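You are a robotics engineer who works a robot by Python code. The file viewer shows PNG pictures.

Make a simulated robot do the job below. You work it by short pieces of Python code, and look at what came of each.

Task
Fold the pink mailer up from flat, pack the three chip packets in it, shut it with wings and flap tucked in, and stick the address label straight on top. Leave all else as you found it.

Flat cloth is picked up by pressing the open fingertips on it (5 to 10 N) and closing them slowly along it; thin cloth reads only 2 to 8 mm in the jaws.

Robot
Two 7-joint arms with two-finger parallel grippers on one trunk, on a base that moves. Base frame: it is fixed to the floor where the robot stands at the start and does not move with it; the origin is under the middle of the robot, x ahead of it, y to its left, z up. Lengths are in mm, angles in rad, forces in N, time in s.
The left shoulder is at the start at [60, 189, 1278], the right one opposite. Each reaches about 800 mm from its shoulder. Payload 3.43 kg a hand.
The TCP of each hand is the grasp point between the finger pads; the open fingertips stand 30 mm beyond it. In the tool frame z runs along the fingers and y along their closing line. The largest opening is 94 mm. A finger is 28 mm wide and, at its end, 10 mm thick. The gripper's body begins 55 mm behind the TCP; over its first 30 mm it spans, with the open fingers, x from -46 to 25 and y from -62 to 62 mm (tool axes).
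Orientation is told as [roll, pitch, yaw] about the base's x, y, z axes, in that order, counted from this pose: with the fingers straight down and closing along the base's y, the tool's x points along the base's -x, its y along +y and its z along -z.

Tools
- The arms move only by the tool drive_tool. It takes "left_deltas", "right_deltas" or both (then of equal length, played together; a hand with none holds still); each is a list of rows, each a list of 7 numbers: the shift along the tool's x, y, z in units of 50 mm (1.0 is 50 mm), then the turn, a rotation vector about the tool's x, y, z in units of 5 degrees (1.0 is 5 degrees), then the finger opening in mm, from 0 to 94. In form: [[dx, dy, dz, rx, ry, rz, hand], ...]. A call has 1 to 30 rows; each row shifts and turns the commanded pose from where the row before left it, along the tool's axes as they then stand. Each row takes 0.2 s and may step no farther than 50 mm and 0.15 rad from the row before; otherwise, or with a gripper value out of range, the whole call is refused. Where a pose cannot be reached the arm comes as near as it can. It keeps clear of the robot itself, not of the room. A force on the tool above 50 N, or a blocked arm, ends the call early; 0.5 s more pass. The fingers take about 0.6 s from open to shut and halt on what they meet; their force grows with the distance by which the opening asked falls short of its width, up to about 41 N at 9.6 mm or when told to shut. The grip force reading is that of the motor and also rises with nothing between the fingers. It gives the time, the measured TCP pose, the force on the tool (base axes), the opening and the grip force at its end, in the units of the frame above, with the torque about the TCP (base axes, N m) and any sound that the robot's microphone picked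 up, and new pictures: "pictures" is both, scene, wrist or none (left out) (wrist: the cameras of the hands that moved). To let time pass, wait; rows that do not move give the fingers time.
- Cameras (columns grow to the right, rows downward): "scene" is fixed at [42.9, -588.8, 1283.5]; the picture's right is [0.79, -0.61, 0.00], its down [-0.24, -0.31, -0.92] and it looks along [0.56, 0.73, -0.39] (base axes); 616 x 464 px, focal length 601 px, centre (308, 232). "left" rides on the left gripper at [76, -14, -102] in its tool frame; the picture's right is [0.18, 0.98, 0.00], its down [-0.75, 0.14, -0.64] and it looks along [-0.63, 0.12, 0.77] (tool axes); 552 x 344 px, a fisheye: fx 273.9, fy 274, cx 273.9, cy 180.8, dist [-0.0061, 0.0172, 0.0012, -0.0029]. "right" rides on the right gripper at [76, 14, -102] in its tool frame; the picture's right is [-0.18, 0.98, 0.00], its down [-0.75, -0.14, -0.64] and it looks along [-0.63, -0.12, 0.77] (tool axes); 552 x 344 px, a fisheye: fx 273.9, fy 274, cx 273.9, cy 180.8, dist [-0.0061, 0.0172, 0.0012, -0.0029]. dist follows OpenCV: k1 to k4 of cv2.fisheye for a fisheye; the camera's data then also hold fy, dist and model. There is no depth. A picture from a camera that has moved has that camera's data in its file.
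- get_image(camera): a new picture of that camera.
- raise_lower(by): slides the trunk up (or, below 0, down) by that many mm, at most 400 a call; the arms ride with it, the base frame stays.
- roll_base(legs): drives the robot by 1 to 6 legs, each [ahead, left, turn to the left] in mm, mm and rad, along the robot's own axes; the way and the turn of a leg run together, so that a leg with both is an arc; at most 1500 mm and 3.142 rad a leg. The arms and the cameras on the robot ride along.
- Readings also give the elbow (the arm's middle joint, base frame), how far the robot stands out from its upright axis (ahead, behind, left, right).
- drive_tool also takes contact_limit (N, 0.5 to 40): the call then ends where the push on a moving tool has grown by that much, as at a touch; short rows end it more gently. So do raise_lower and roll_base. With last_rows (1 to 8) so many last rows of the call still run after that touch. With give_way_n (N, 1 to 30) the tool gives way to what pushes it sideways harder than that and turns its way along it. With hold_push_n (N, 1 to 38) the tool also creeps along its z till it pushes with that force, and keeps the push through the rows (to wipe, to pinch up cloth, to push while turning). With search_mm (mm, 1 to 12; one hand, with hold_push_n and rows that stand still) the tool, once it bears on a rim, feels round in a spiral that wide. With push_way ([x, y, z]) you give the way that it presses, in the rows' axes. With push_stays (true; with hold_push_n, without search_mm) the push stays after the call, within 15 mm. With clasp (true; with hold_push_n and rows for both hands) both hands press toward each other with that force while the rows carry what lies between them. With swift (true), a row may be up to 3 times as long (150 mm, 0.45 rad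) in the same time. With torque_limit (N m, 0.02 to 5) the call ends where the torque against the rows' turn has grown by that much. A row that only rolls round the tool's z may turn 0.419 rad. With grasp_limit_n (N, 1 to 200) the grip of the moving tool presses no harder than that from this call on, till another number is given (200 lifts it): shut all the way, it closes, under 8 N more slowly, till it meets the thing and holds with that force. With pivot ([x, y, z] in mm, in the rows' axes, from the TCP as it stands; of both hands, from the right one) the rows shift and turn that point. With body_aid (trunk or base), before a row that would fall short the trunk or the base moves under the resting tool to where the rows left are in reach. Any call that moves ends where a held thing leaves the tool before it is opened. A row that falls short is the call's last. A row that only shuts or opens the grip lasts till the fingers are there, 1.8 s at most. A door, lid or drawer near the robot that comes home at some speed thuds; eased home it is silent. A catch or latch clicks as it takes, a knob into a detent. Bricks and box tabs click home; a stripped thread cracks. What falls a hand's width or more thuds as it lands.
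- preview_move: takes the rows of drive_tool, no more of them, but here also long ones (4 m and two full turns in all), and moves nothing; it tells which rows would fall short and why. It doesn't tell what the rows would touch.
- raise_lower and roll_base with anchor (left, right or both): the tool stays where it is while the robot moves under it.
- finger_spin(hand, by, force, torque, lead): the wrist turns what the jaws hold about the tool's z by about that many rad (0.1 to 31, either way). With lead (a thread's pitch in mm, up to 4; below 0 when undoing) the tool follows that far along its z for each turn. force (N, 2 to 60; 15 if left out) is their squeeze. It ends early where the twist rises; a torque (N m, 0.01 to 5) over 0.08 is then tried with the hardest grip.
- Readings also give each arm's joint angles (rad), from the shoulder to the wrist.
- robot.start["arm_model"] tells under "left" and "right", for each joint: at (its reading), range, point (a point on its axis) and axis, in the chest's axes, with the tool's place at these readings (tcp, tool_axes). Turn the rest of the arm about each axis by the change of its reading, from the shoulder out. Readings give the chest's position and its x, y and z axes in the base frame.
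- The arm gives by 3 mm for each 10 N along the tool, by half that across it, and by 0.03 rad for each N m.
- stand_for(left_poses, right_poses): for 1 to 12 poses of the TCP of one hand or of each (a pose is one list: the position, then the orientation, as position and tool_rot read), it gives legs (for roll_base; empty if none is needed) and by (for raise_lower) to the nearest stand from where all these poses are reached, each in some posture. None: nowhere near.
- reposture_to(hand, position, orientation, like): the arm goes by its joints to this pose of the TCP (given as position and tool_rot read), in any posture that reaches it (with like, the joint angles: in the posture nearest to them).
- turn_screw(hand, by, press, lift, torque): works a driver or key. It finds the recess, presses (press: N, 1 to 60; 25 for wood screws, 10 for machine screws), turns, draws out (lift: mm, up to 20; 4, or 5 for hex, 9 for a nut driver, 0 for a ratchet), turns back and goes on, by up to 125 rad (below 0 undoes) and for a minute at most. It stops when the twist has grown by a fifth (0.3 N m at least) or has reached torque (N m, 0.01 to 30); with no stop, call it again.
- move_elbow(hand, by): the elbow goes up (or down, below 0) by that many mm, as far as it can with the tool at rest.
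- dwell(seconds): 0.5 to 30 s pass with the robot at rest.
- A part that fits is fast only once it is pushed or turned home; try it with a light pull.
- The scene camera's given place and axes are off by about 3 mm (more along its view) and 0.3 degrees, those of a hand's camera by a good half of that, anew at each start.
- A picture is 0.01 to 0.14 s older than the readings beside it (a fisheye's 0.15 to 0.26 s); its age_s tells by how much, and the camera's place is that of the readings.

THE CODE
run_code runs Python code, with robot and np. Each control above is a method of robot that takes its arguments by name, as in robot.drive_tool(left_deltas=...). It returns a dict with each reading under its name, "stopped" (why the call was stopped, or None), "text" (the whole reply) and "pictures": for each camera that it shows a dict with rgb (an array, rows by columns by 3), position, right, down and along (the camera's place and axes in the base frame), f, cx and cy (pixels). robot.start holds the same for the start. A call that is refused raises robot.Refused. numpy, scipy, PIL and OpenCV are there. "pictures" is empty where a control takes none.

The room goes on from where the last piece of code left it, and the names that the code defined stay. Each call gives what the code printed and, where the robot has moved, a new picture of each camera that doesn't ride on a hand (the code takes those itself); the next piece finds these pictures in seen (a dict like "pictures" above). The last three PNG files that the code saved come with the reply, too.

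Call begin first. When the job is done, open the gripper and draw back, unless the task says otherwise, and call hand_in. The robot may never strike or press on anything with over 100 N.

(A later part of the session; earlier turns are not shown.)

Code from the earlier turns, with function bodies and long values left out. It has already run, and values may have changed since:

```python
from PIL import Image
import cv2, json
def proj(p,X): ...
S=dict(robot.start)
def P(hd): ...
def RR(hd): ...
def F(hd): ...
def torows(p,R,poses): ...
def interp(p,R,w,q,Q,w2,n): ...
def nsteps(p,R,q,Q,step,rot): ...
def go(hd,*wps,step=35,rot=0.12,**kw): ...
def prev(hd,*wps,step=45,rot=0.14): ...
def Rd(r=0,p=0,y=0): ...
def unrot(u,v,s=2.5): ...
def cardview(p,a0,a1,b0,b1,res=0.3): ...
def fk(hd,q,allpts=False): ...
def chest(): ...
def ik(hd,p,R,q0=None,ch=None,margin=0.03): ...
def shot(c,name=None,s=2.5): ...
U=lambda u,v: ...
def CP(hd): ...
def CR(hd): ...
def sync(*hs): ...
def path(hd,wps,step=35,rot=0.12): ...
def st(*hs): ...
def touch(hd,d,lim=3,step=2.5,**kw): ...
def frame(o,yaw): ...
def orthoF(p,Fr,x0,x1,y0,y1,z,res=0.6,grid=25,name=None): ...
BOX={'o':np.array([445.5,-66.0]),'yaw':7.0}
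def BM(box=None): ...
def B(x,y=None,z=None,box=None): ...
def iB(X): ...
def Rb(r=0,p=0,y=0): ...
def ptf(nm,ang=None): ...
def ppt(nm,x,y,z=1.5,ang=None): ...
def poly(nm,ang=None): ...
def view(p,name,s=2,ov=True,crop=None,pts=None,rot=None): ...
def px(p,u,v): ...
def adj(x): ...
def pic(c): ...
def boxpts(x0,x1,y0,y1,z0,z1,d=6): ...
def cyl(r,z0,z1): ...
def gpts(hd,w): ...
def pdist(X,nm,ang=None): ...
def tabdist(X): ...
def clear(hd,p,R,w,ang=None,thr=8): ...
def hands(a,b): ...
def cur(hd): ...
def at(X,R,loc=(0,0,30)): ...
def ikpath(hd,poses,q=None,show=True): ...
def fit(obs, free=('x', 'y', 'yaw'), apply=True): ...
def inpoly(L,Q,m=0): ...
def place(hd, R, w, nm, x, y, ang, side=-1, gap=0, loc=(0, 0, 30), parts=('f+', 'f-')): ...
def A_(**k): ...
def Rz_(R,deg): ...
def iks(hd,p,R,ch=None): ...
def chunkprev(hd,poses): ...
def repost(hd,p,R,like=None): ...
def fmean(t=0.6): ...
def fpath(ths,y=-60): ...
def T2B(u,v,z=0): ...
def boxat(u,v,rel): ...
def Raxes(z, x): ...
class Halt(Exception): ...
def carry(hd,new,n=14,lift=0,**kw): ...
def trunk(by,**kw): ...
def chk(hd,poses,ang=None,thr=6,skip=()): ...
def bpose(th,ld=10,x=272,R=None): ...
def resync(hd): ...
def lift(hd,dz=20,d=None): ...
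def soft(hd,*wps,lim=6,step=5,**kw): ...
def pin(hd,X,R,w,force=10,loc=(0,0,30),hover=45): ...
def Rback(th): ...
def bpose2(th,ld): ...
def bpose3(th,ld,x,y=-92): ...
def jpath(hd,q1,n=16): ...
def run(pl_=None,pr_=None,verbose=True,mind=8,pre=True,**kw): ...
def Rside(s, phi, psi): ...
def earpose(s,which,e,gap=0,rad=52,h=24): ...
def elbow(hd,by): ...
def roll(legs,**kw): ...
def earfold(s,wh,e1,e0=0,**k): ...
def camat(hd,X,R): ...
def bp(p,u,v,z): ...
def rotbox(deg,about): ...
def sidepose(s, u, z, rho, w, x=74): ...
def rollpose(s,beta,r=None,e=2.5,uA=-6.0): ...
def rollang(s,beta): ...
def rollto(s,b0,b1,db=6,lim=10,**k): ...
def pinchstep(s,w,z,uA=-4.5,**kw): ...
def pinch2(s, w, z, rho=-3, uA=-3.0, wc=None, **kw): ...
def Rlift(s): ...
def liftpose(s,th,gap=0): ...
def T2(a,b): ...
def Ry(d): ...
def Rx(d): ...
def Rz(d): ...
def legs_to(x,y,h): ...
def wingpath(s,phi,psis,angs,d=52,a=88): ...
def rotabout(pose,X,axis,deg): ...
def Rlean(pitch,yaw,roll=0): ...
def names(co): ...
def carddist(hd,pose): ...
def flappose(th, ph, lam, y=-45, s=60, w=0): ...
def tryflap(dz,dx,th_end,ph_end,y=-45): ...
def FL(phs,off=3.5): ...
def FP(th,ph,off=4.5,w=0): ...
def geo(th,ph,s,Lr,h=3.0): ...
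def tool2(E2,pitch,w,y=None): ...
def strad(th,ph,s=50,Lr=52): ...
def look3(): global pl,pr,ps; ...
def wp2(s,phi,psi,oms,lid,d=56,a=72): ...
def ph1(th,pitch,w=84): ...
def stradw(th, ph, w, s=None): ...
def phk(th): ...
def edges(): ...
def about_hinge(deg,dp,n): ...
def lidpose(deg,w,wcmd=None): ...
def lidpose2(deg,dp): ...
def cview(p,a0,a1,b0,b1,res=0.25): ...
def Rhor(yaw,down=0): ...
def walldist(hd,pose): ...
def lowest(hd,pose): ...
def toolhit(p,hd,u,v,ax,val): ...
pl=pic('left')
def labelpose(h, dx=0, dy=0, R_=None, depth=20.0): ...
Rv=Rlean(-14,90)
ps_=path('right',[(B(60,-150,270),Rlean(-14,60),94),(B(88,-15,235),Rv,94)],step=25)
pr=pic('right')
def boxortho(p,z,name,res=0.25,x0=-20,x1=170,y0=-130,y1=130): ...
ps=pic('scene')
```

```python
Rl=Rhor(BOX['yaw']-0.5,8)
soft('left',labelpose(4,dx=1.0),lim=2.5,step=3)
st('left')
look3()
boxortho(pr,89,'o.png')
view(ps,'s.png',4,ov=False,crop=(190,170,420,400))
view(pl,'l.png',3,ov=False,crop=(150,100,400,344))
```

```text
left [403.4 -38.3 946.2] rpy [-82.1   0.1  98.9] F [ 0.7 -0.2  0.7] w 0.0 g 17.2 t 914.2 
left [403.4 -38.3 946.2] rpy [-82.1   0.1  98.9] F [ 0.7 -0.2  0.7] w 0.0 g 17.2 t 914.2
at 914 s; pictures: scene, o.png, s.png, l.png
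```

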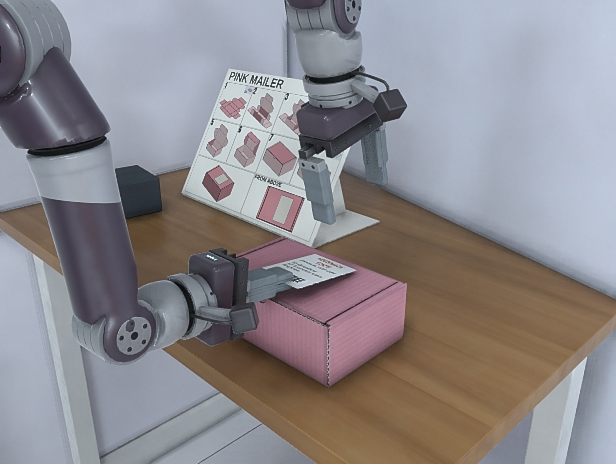

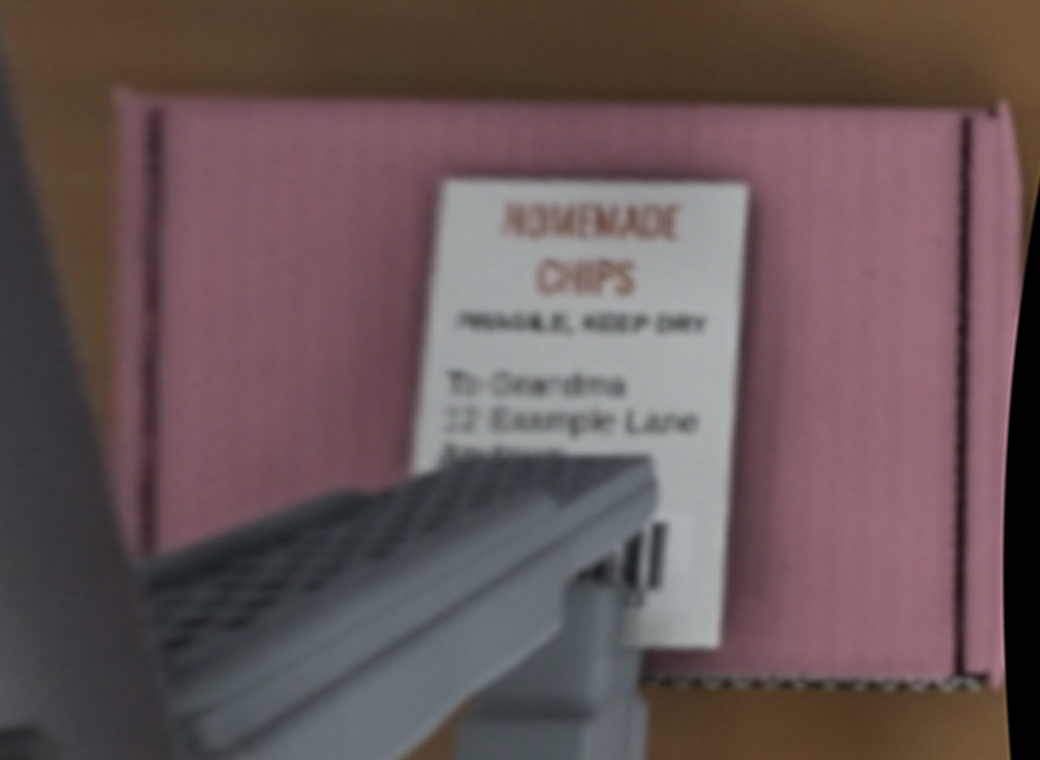

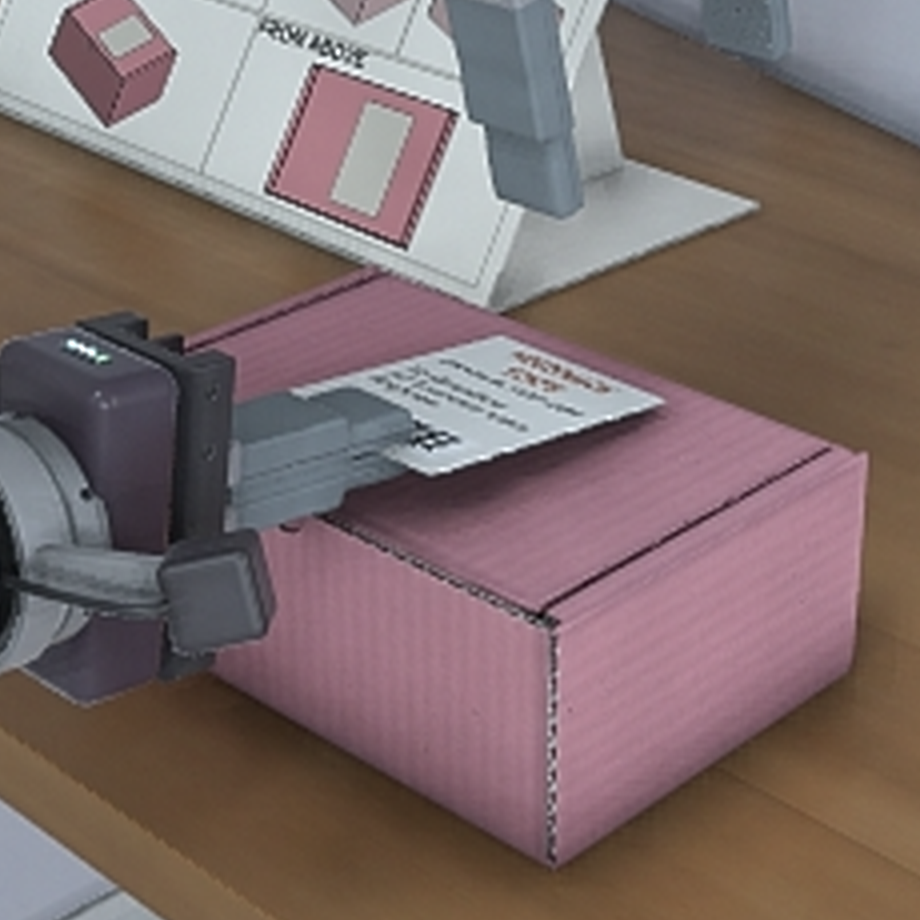

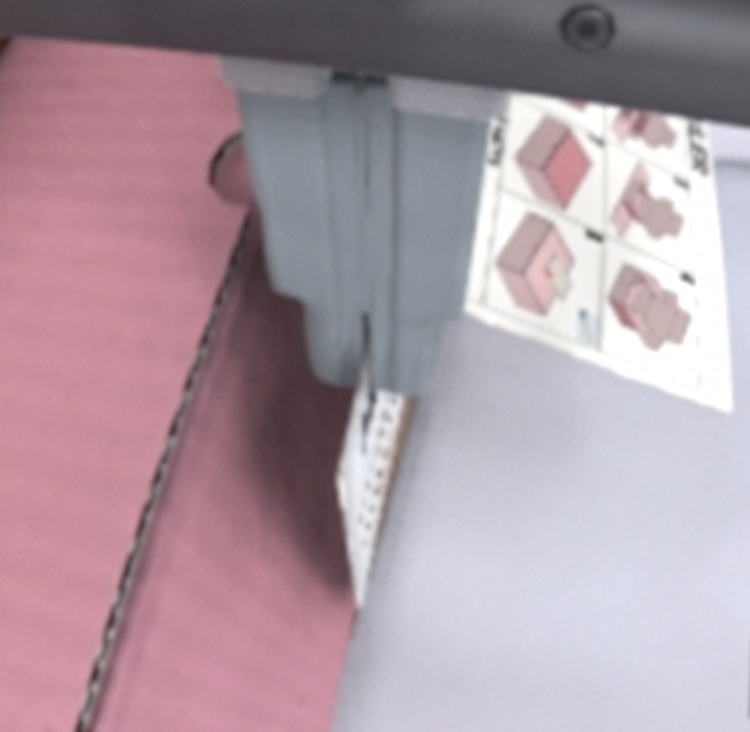

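```python
soft('left',labelpose(4,dx=2.0,dy=-5.5),lim=2.5,step=3)
look3()
boxortho(pr,85,'o.png')
boxortho(ps,85,'o2.png')
view(ps,'s.png',6,ov=False,crop=(250,230,420,340))
print(iB(pr['position']), iB(ps['position']))
```

```text
left [405.6 -40.5 945.6] rpy [-82.1   0.1  98.9] F [-0.1  0.  -0.6] w 0.0 g 17.4 t 915.1 
[  58.7 -136.5  319.6] [-445.2 -505.1  443.2]
at 915 s; pictures: scene, o.png, o2.png, s.png
```

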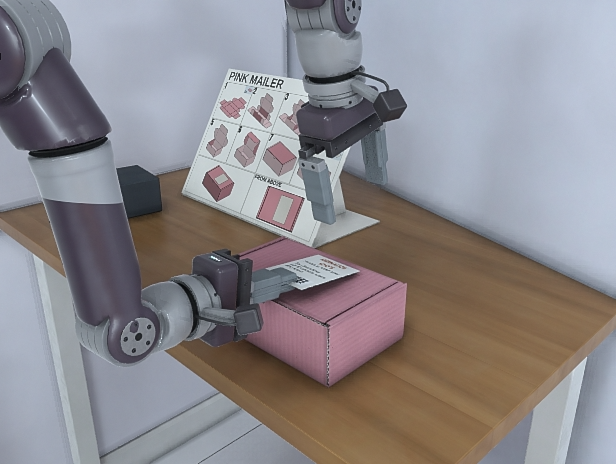

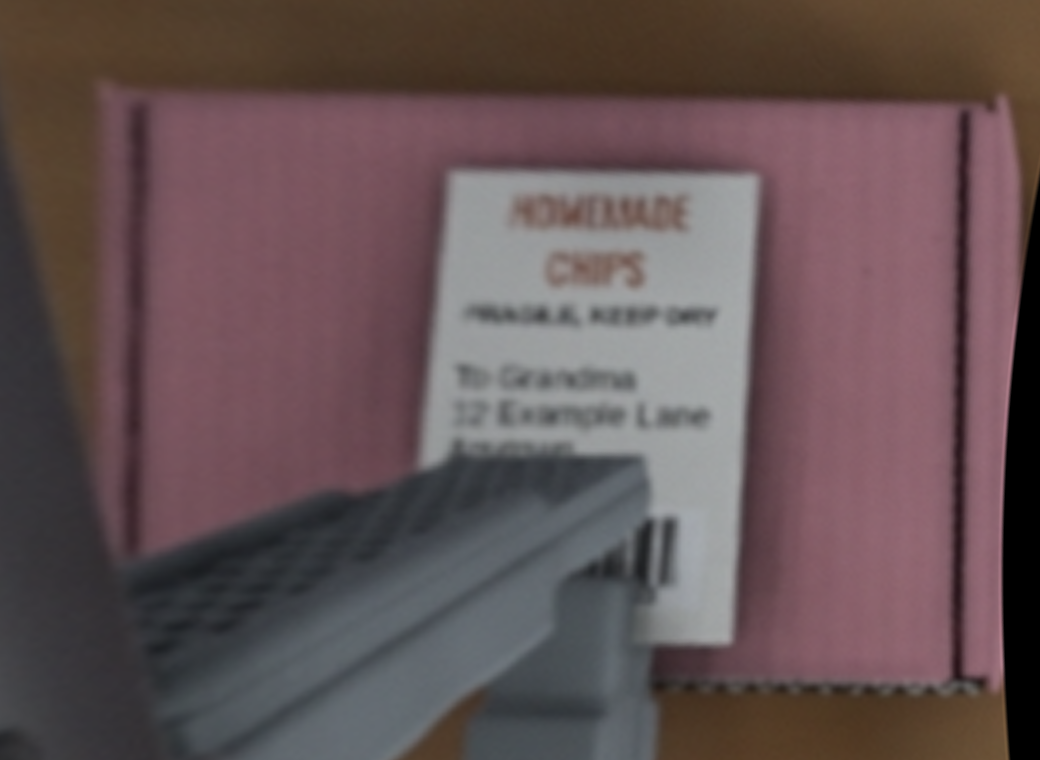

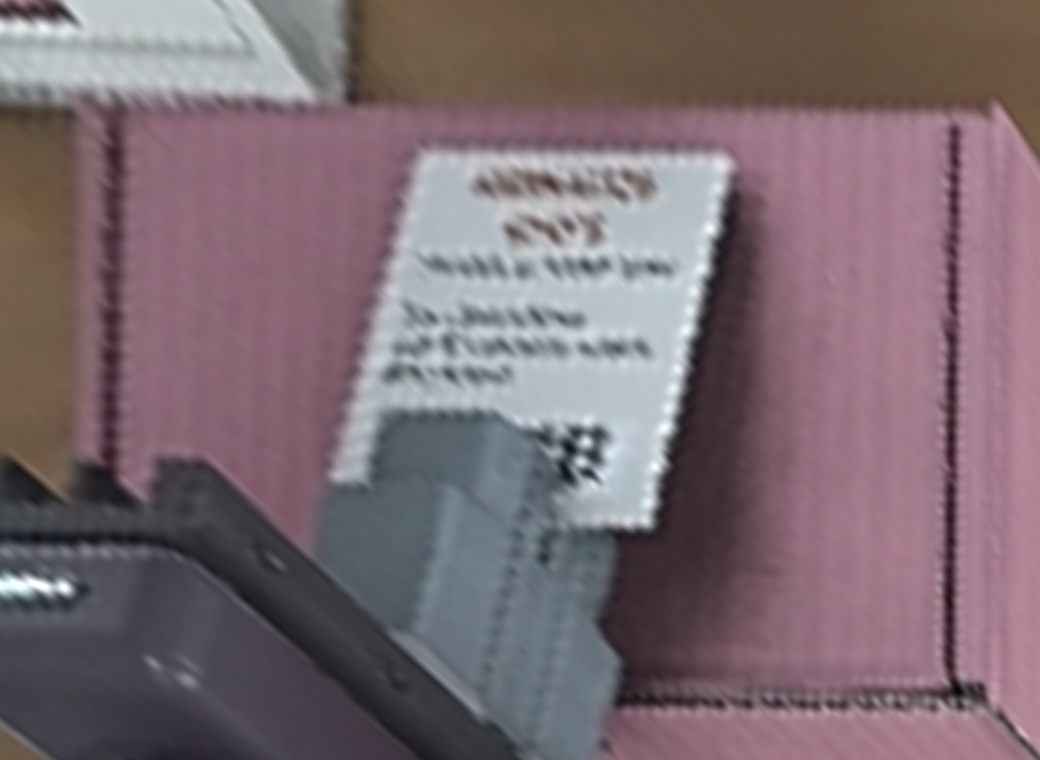

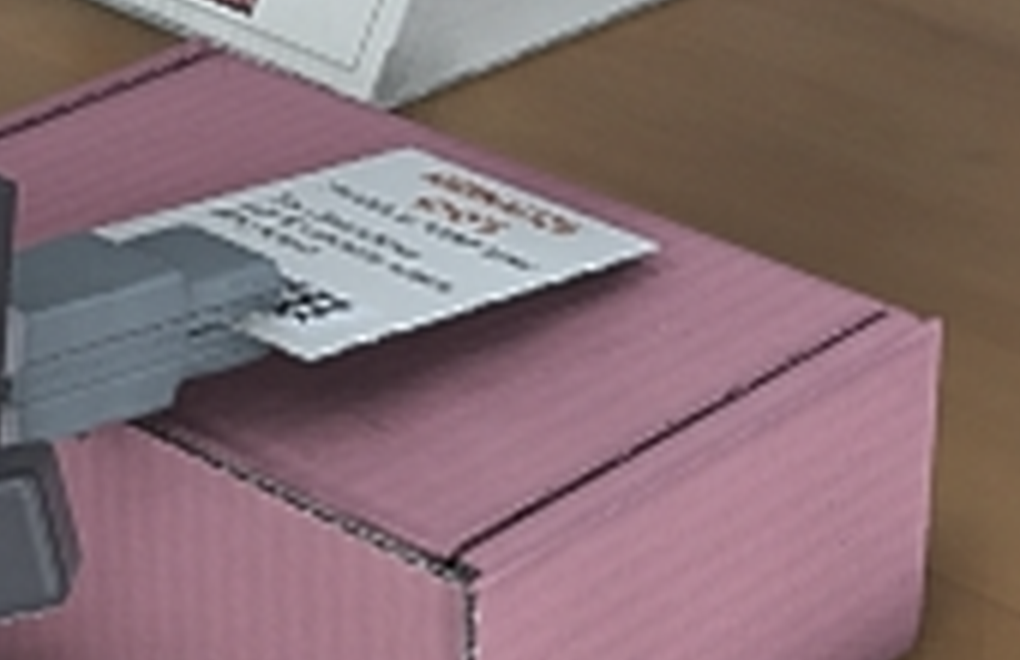

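```python
soft('left',labelpose(4,dx=5.0,dy=-8.5),lim=2.5,step=3)
fmean(0.6); st('left')
soft('left',labelpose(-1.5,dx=5.0,dy=-8.5),lim=2.0,step=1.5)
fmean(0.6); st('left')
look3()
boxortho(pr,85,'o.png')
boxortho(ps,85,'o2.png')
view(ps,'s.png',6,ov=False,crop=(250,230,420,340))
```

```text
left [410.1 -42.8 945.8] rpy [-82.    0.1  98.9] F [0.6 0.1 0.9] w 0.0 g 17.3 t 915.8 
left [410.  -42.9 946. ] rpy [-82.    0.1  98.9] F [ 0.5 -0.3  0.2] w 0.0 g 17.2 t 916.4 
left [409.8 -44.1 941.2] rpy [-82.2   0.1  98.9] F [-0.1 -0.3  0.7] w 0.0 g 17.3 t 917.7 
left [409.9 -44.1 941.2] rpy [-82.2   0.1  98.9] F [-0.1 -0.1  1.4] w 0.0 g 17.3 t 918.3
at 918 s; pictures: scene, o.png, o2.png, s.png
```

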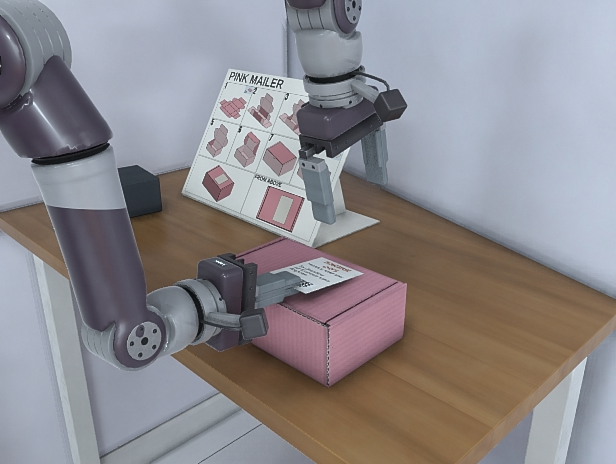

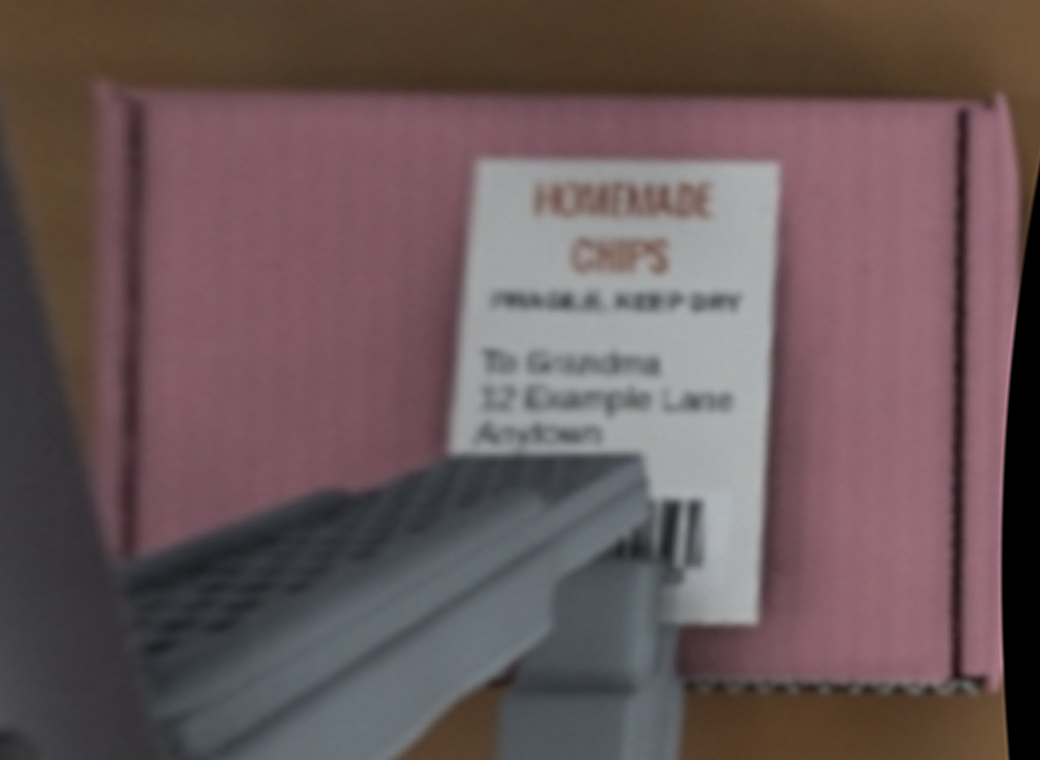

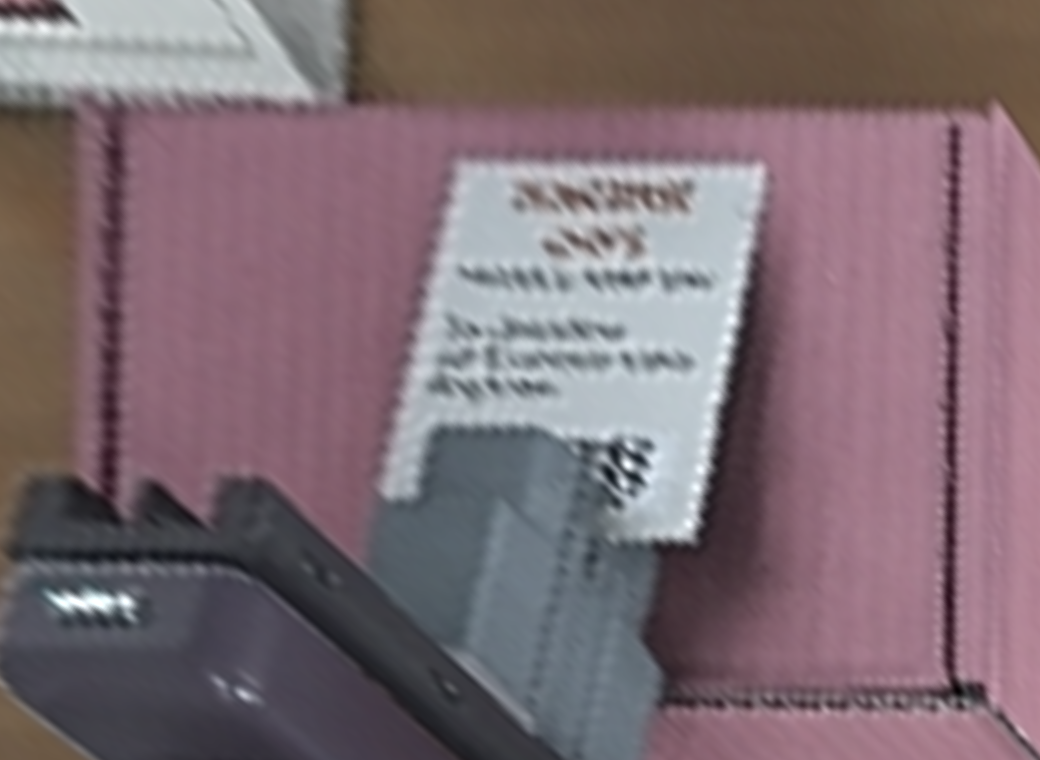

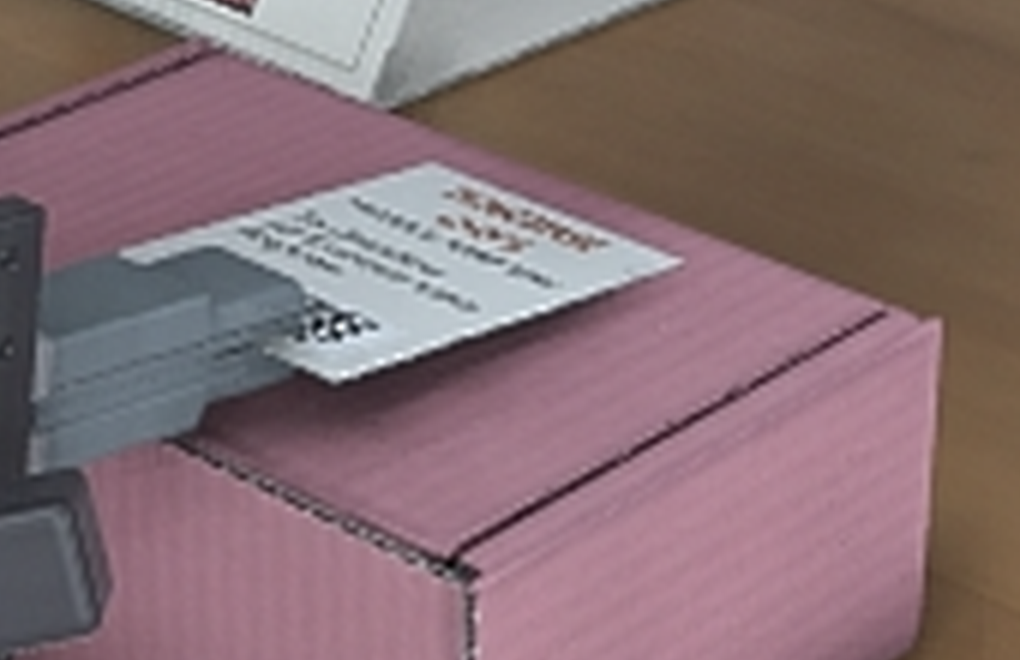

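```python
Rv=Rlean(-14,90)
tgt=B(131,-19.5,85+20)
poseR=(at(tgt,Rv),Rv,0)
print(hands((CP('left'),CR('left'),0),(at(B(131,-19.5,85),Rv),Rv,0)))
print(carddist('right',poseR[0],Rv,0) if False else '')
```

```text
48

at 918 s; pictures: none, as the robot has not moved
```

```python
print(carddist('right',poseR), carddist('right',(at(B(131,-19.5,85),Rv),Rv,0)))
go('right',(None,None,0))
go('right',(at(B(131,-19.5,85+60),Rv),Rv,0),step=20); sync('right')
soft('right',(at(B(131,-19.5,85+17),Rv),Rv,0),lim=3,step=5)
fmean(0.6); st()
look3()
view(ps,'s.png',6,ov=False,crop=(250,210,420,340))
view(pr,'r.png',2,ov=False)
view(pl,'l.png',3,ov=False,crop=(150,100,400,344))
```

```text
237 230
right [ 508.6  -60.7 1063.5] rpy [-14.    0.4  99.3] F [0.5 0.3 0.1] w 0.0 g 31.3 t 920.0 
right [ 529.4  -17.5 1011.5] rpy [-14.    0.1  99.4] F [ 0.5 -0.2  0.2] w 0.0 g 30.4 t 921.2 
right [528.5 -16.7 970.8] rpy [-14.    0.   99.4] F [-0.4  0.4  0.4] w 0.0 g 30.2 t 923.3 
left [409.9 -44.  941.2] rpy [-82.2   0.1  98.9] F [ 0.3 -1.3  0.7] w 0.0 g 16.9 t 923.9 
right [528.4 -16.7 971.1] rpy [-14.    0.   99.4] F [-0.8 -0.8  0.7] w 0.0 g 30.9 t 923.9
at 924 s; pictures: scene, s.png, r.png, l.png
```

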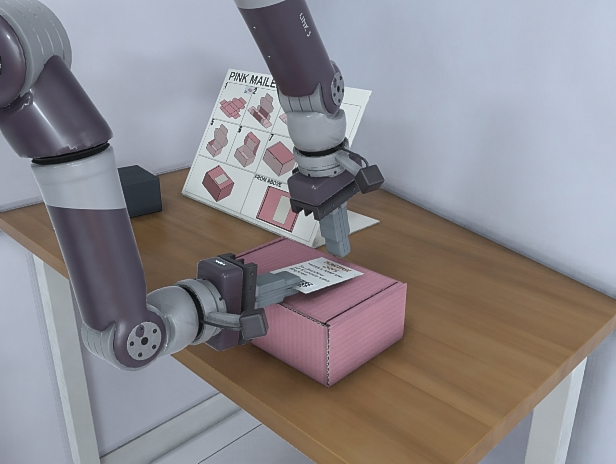

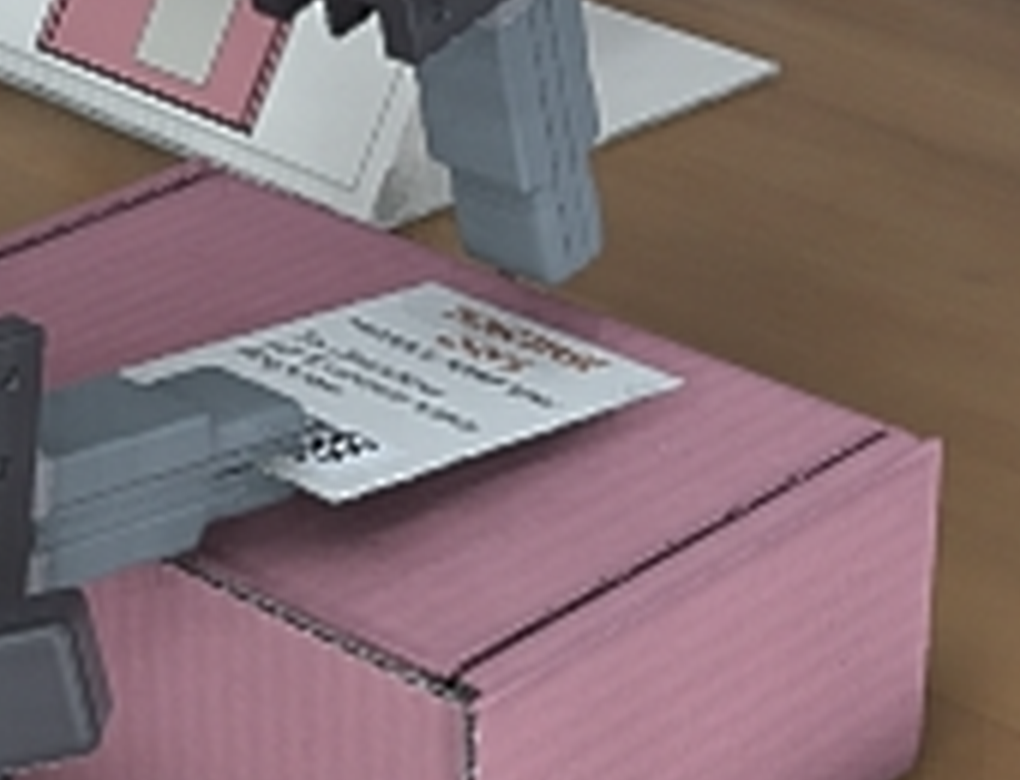

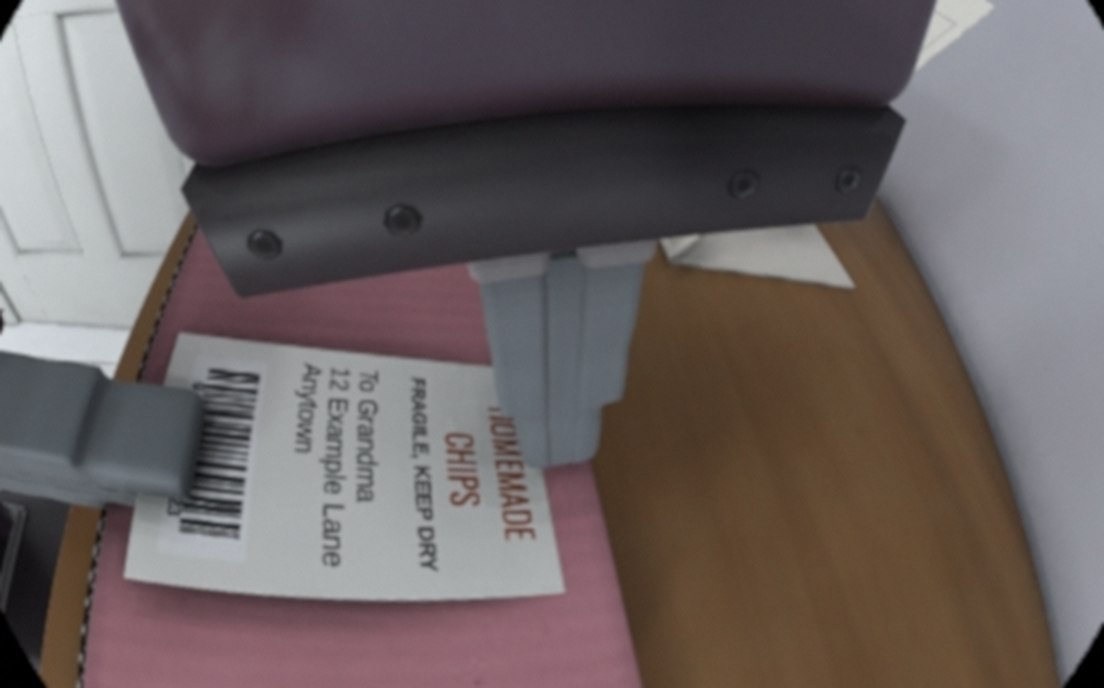

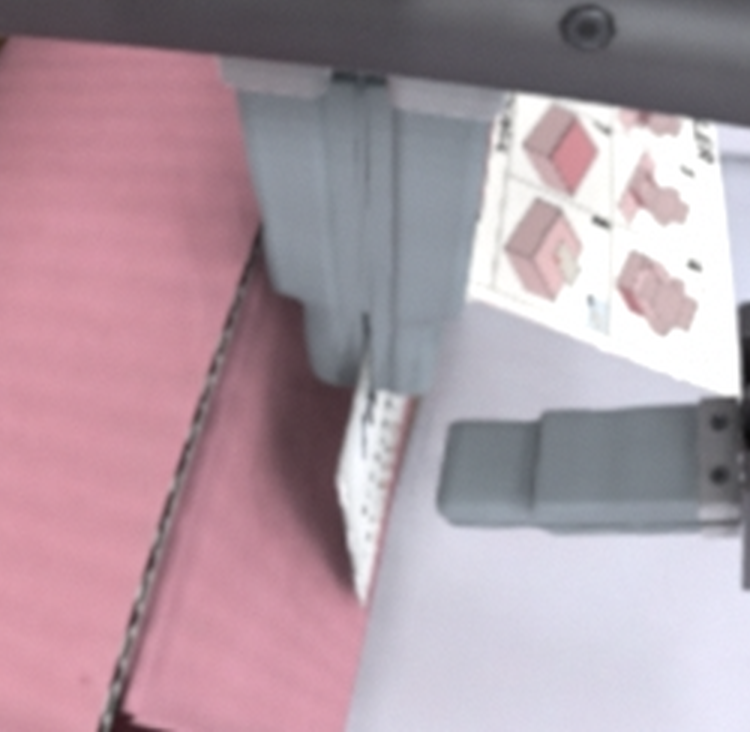

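```python
soft('right',(at(B(128,-19.5,85+12),Rv),Rv,0),lim=3,step=4)
fmean(0.6); st('right')
soft('right',(at(B(128,-19.5,85-2),Rv),Rv,0),lim=2,step=1.5)
fmean(0.8); st()
print(iB(P('right')+RR('right')@np.array([0,0,30])))
look3()
view(ps,'s.png',6,ov=False,crop=(250,210,420,340))
view(pr,'r.png',2,ov=False)
view(pl,'l.png',3,ov=False,crop=(150,100,400,344))
```

```text
right [525.4 -18.5 965.6] rpy [-14.    0.   99.4] F [-0.1 -0.2  0. ] w 0.0 g 30.9 t 924.7 
right [525.5 -18.5 965.6] rpy [-14.    0.   99.4] F [-0.2 -0.2 -0.7] w 0.0 g 30.7 t 925.3 
right [524.8 -18.5 958. ] rpy [-14.    0.   99.4] F [ 0.  -0.8  1.2] w 0.0 g 30.9 t 927.2 STOP:stopped in row 7 (right hand): the force on the tool changed by as much as was asked; the 
left [409.9 -44.  941.2] rpy [-82.2   0.1  98.9] F [1.3 0.4 0.2] w 0.0 g 17.2 t 928.0 
right [524.7 -18.9 958.1] rpy [-14.    0.   99.4] F [0.7 0.3 0.8] w 0.0 g 30.6 t 928.0 
[126.8 -19.9  90.5]
at 928 s; pictures: scene, s.png, r.png, l.png
```

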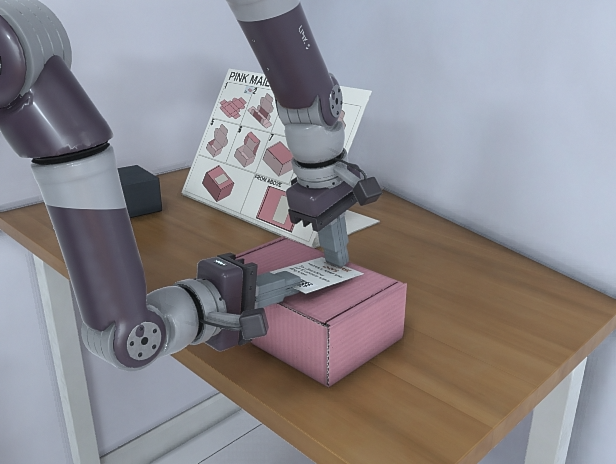

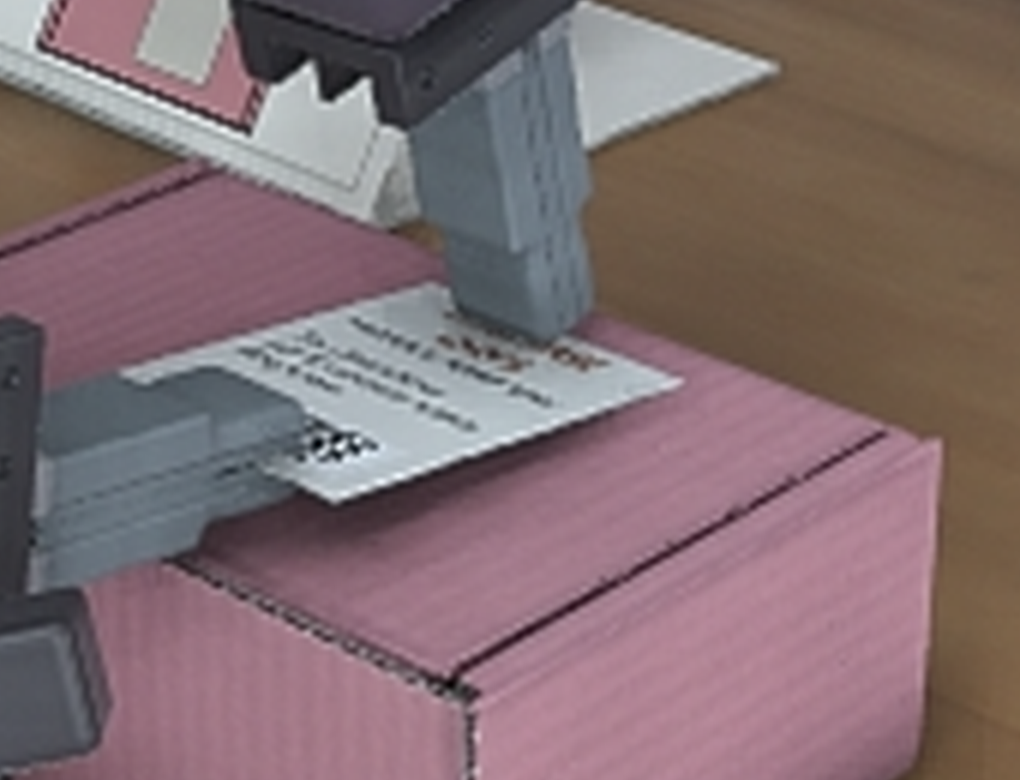

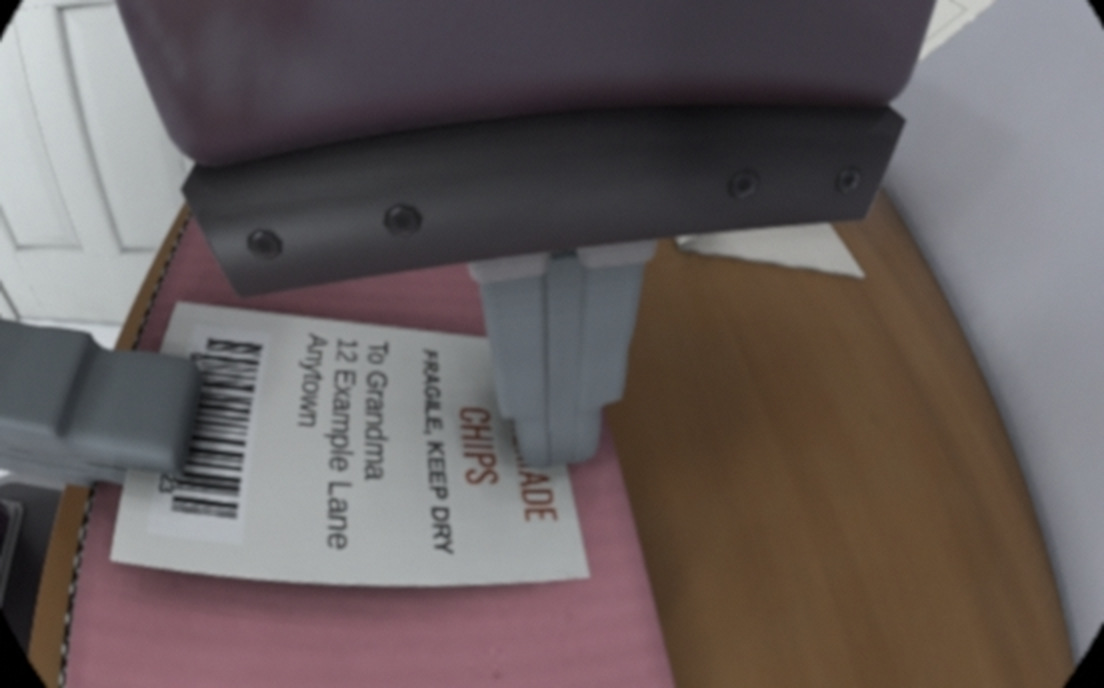

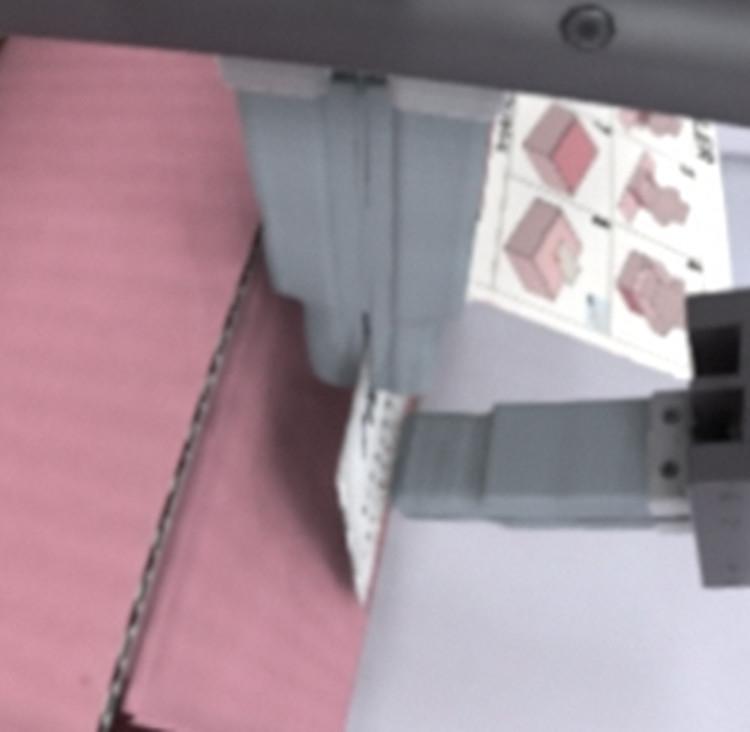

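```python
print(iB(CP('right')),iB(P('right')))
for i in range(5):
    go('right',(CP('right')+[0,0,-1.0],None),step=2,verbose=False)
    fmean(1.0); print(iB(P('right')+RR('right')@np.array([0,0,30])),F('right'),F('left'))
    if F('right')[2]>2.4: break
look3()
view(ps,'s.png',6,ov=False,crop=(250,210,420,340))
view(pr,'r.png',2,ov=False)
view(pl,'l.png',3,ov=False,crop=(150,100,400,344))
```

```text
[119.7 -19.5 119.5] [119.5 -19.9 119.6]
[126.8 -19.8  90.2] [-1.3 -0.4  2.2] [0.5 0.5 0.1]
[127.  -19.9  90.2] [-2.5  0.5  4.2] [ 0.8 -0.6  0. ]
at 931 s; pictures: scene, s.png, r.png, l.png
```

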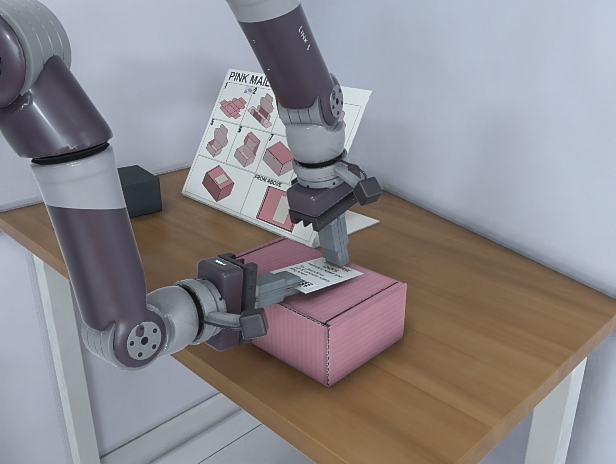

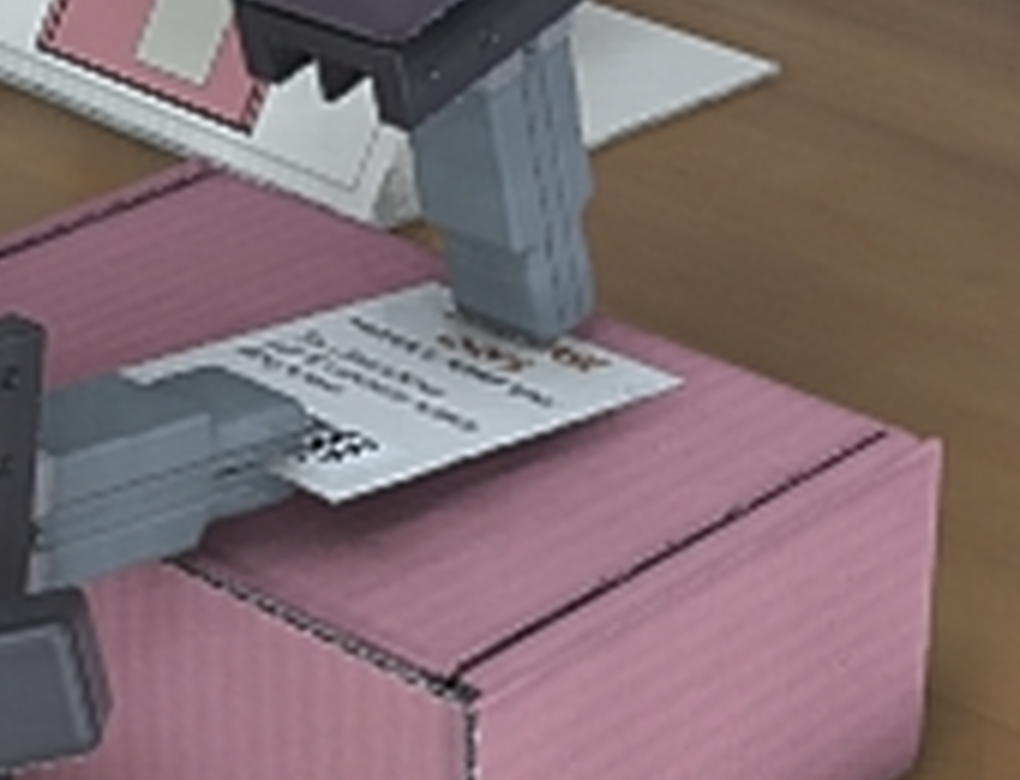

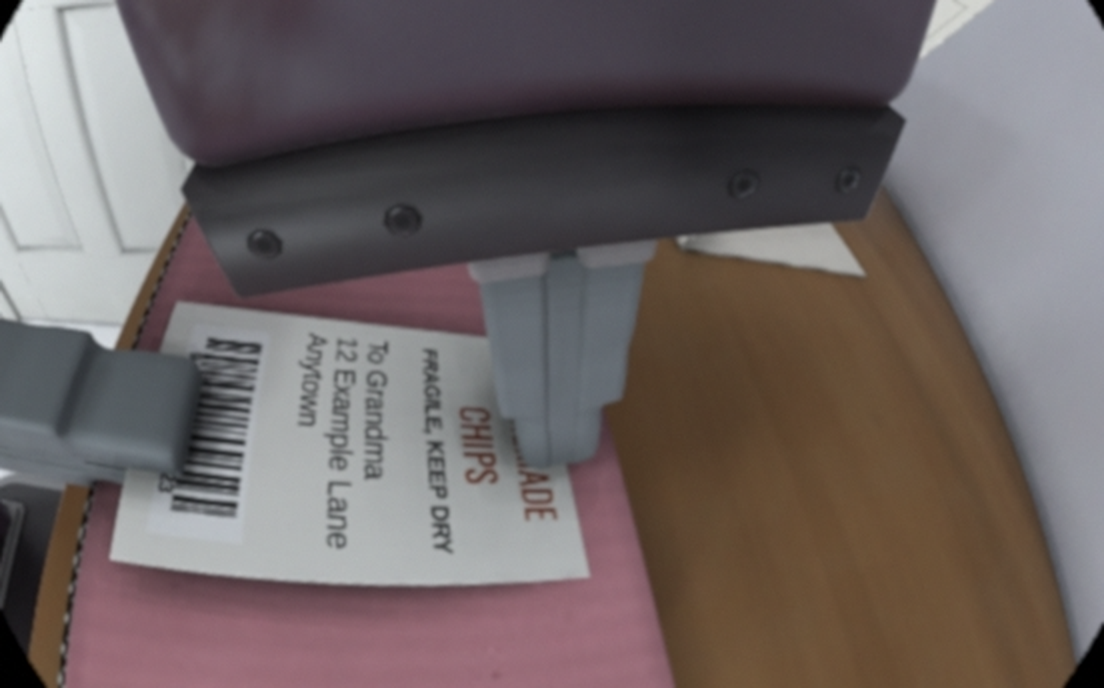

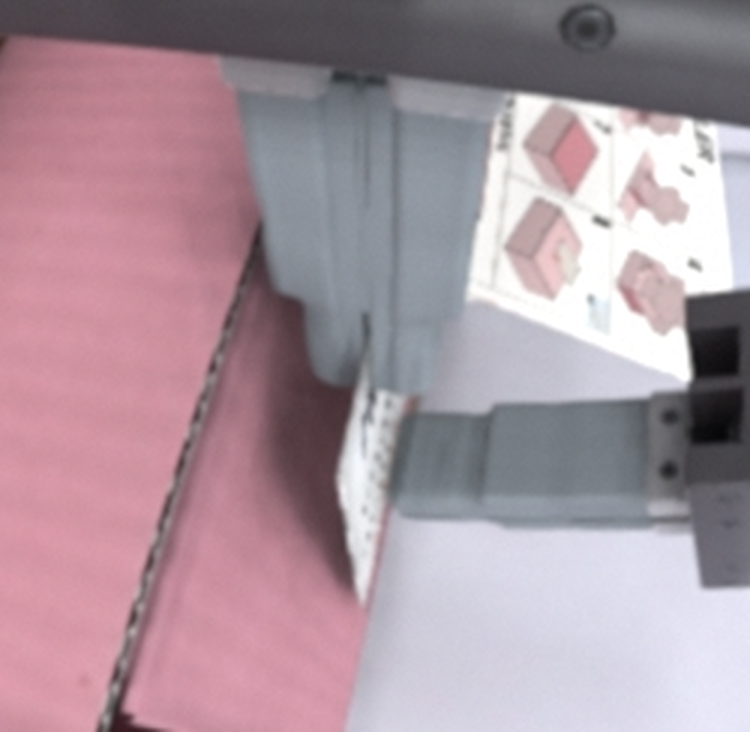

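```python
p0=CP('left').copy(); Rl_=CR('left').copy(); zl=Rl_[:,2]
go('left',(p0+[0,0,1.0],Rl_,5),(None,None,5),(None,None,5))
fmean(0.6); st()
soft('left',(p0+[0,0,1.0]-zl*7,Rl_,5),lim=3,step=2)
fmean(0.6); st()
look3()
view(ps,'s.png',6,ov=False,crop=(250,210,420,340))
view(pr,'r.png',2,ov=False)
view(pl,'l.png',3,ov=False,crop=(150,100,400,344))
```

```text
left [409.9 -44.8 941.6] rpy [-82.1  -0.1  98.8] F [-0.5 -0.3 -1.3] w 3.9 g 0.1 t 931.3 
left [410.  -44.9 941.6] rpy [-82.1  -0.1  98.8] F [ 0.   0.1 -0.2] w 3.9 g 0.0 t 931.9 
right [526.1 -18.2 957.1] rpy [-14.    0.   99.4] F [-0.9  0.1  3.1] w 0.0 g 31.4 t 931.9 
left [404.3 -45.2 943.9] rpy [-82.1  -0.1  98.8] F [ 0.  -0.1 -0.1] w 3.9 g 0.7 t 933.1 
left [404.4 -45.1 943.9] rpy [-82.1  -0.1  98.8] F [-0.2  0.3 -0.6] w 3.9 g 0.2 t 933.7 
right [526.3 -18.3 957.1] rpy [-14.    0.   99.4] F [-1.   1.   2.4] w 0.0 g 30.5 t 933.7
at 934 s; pictures: scene, s.png, r.png, l.png
```

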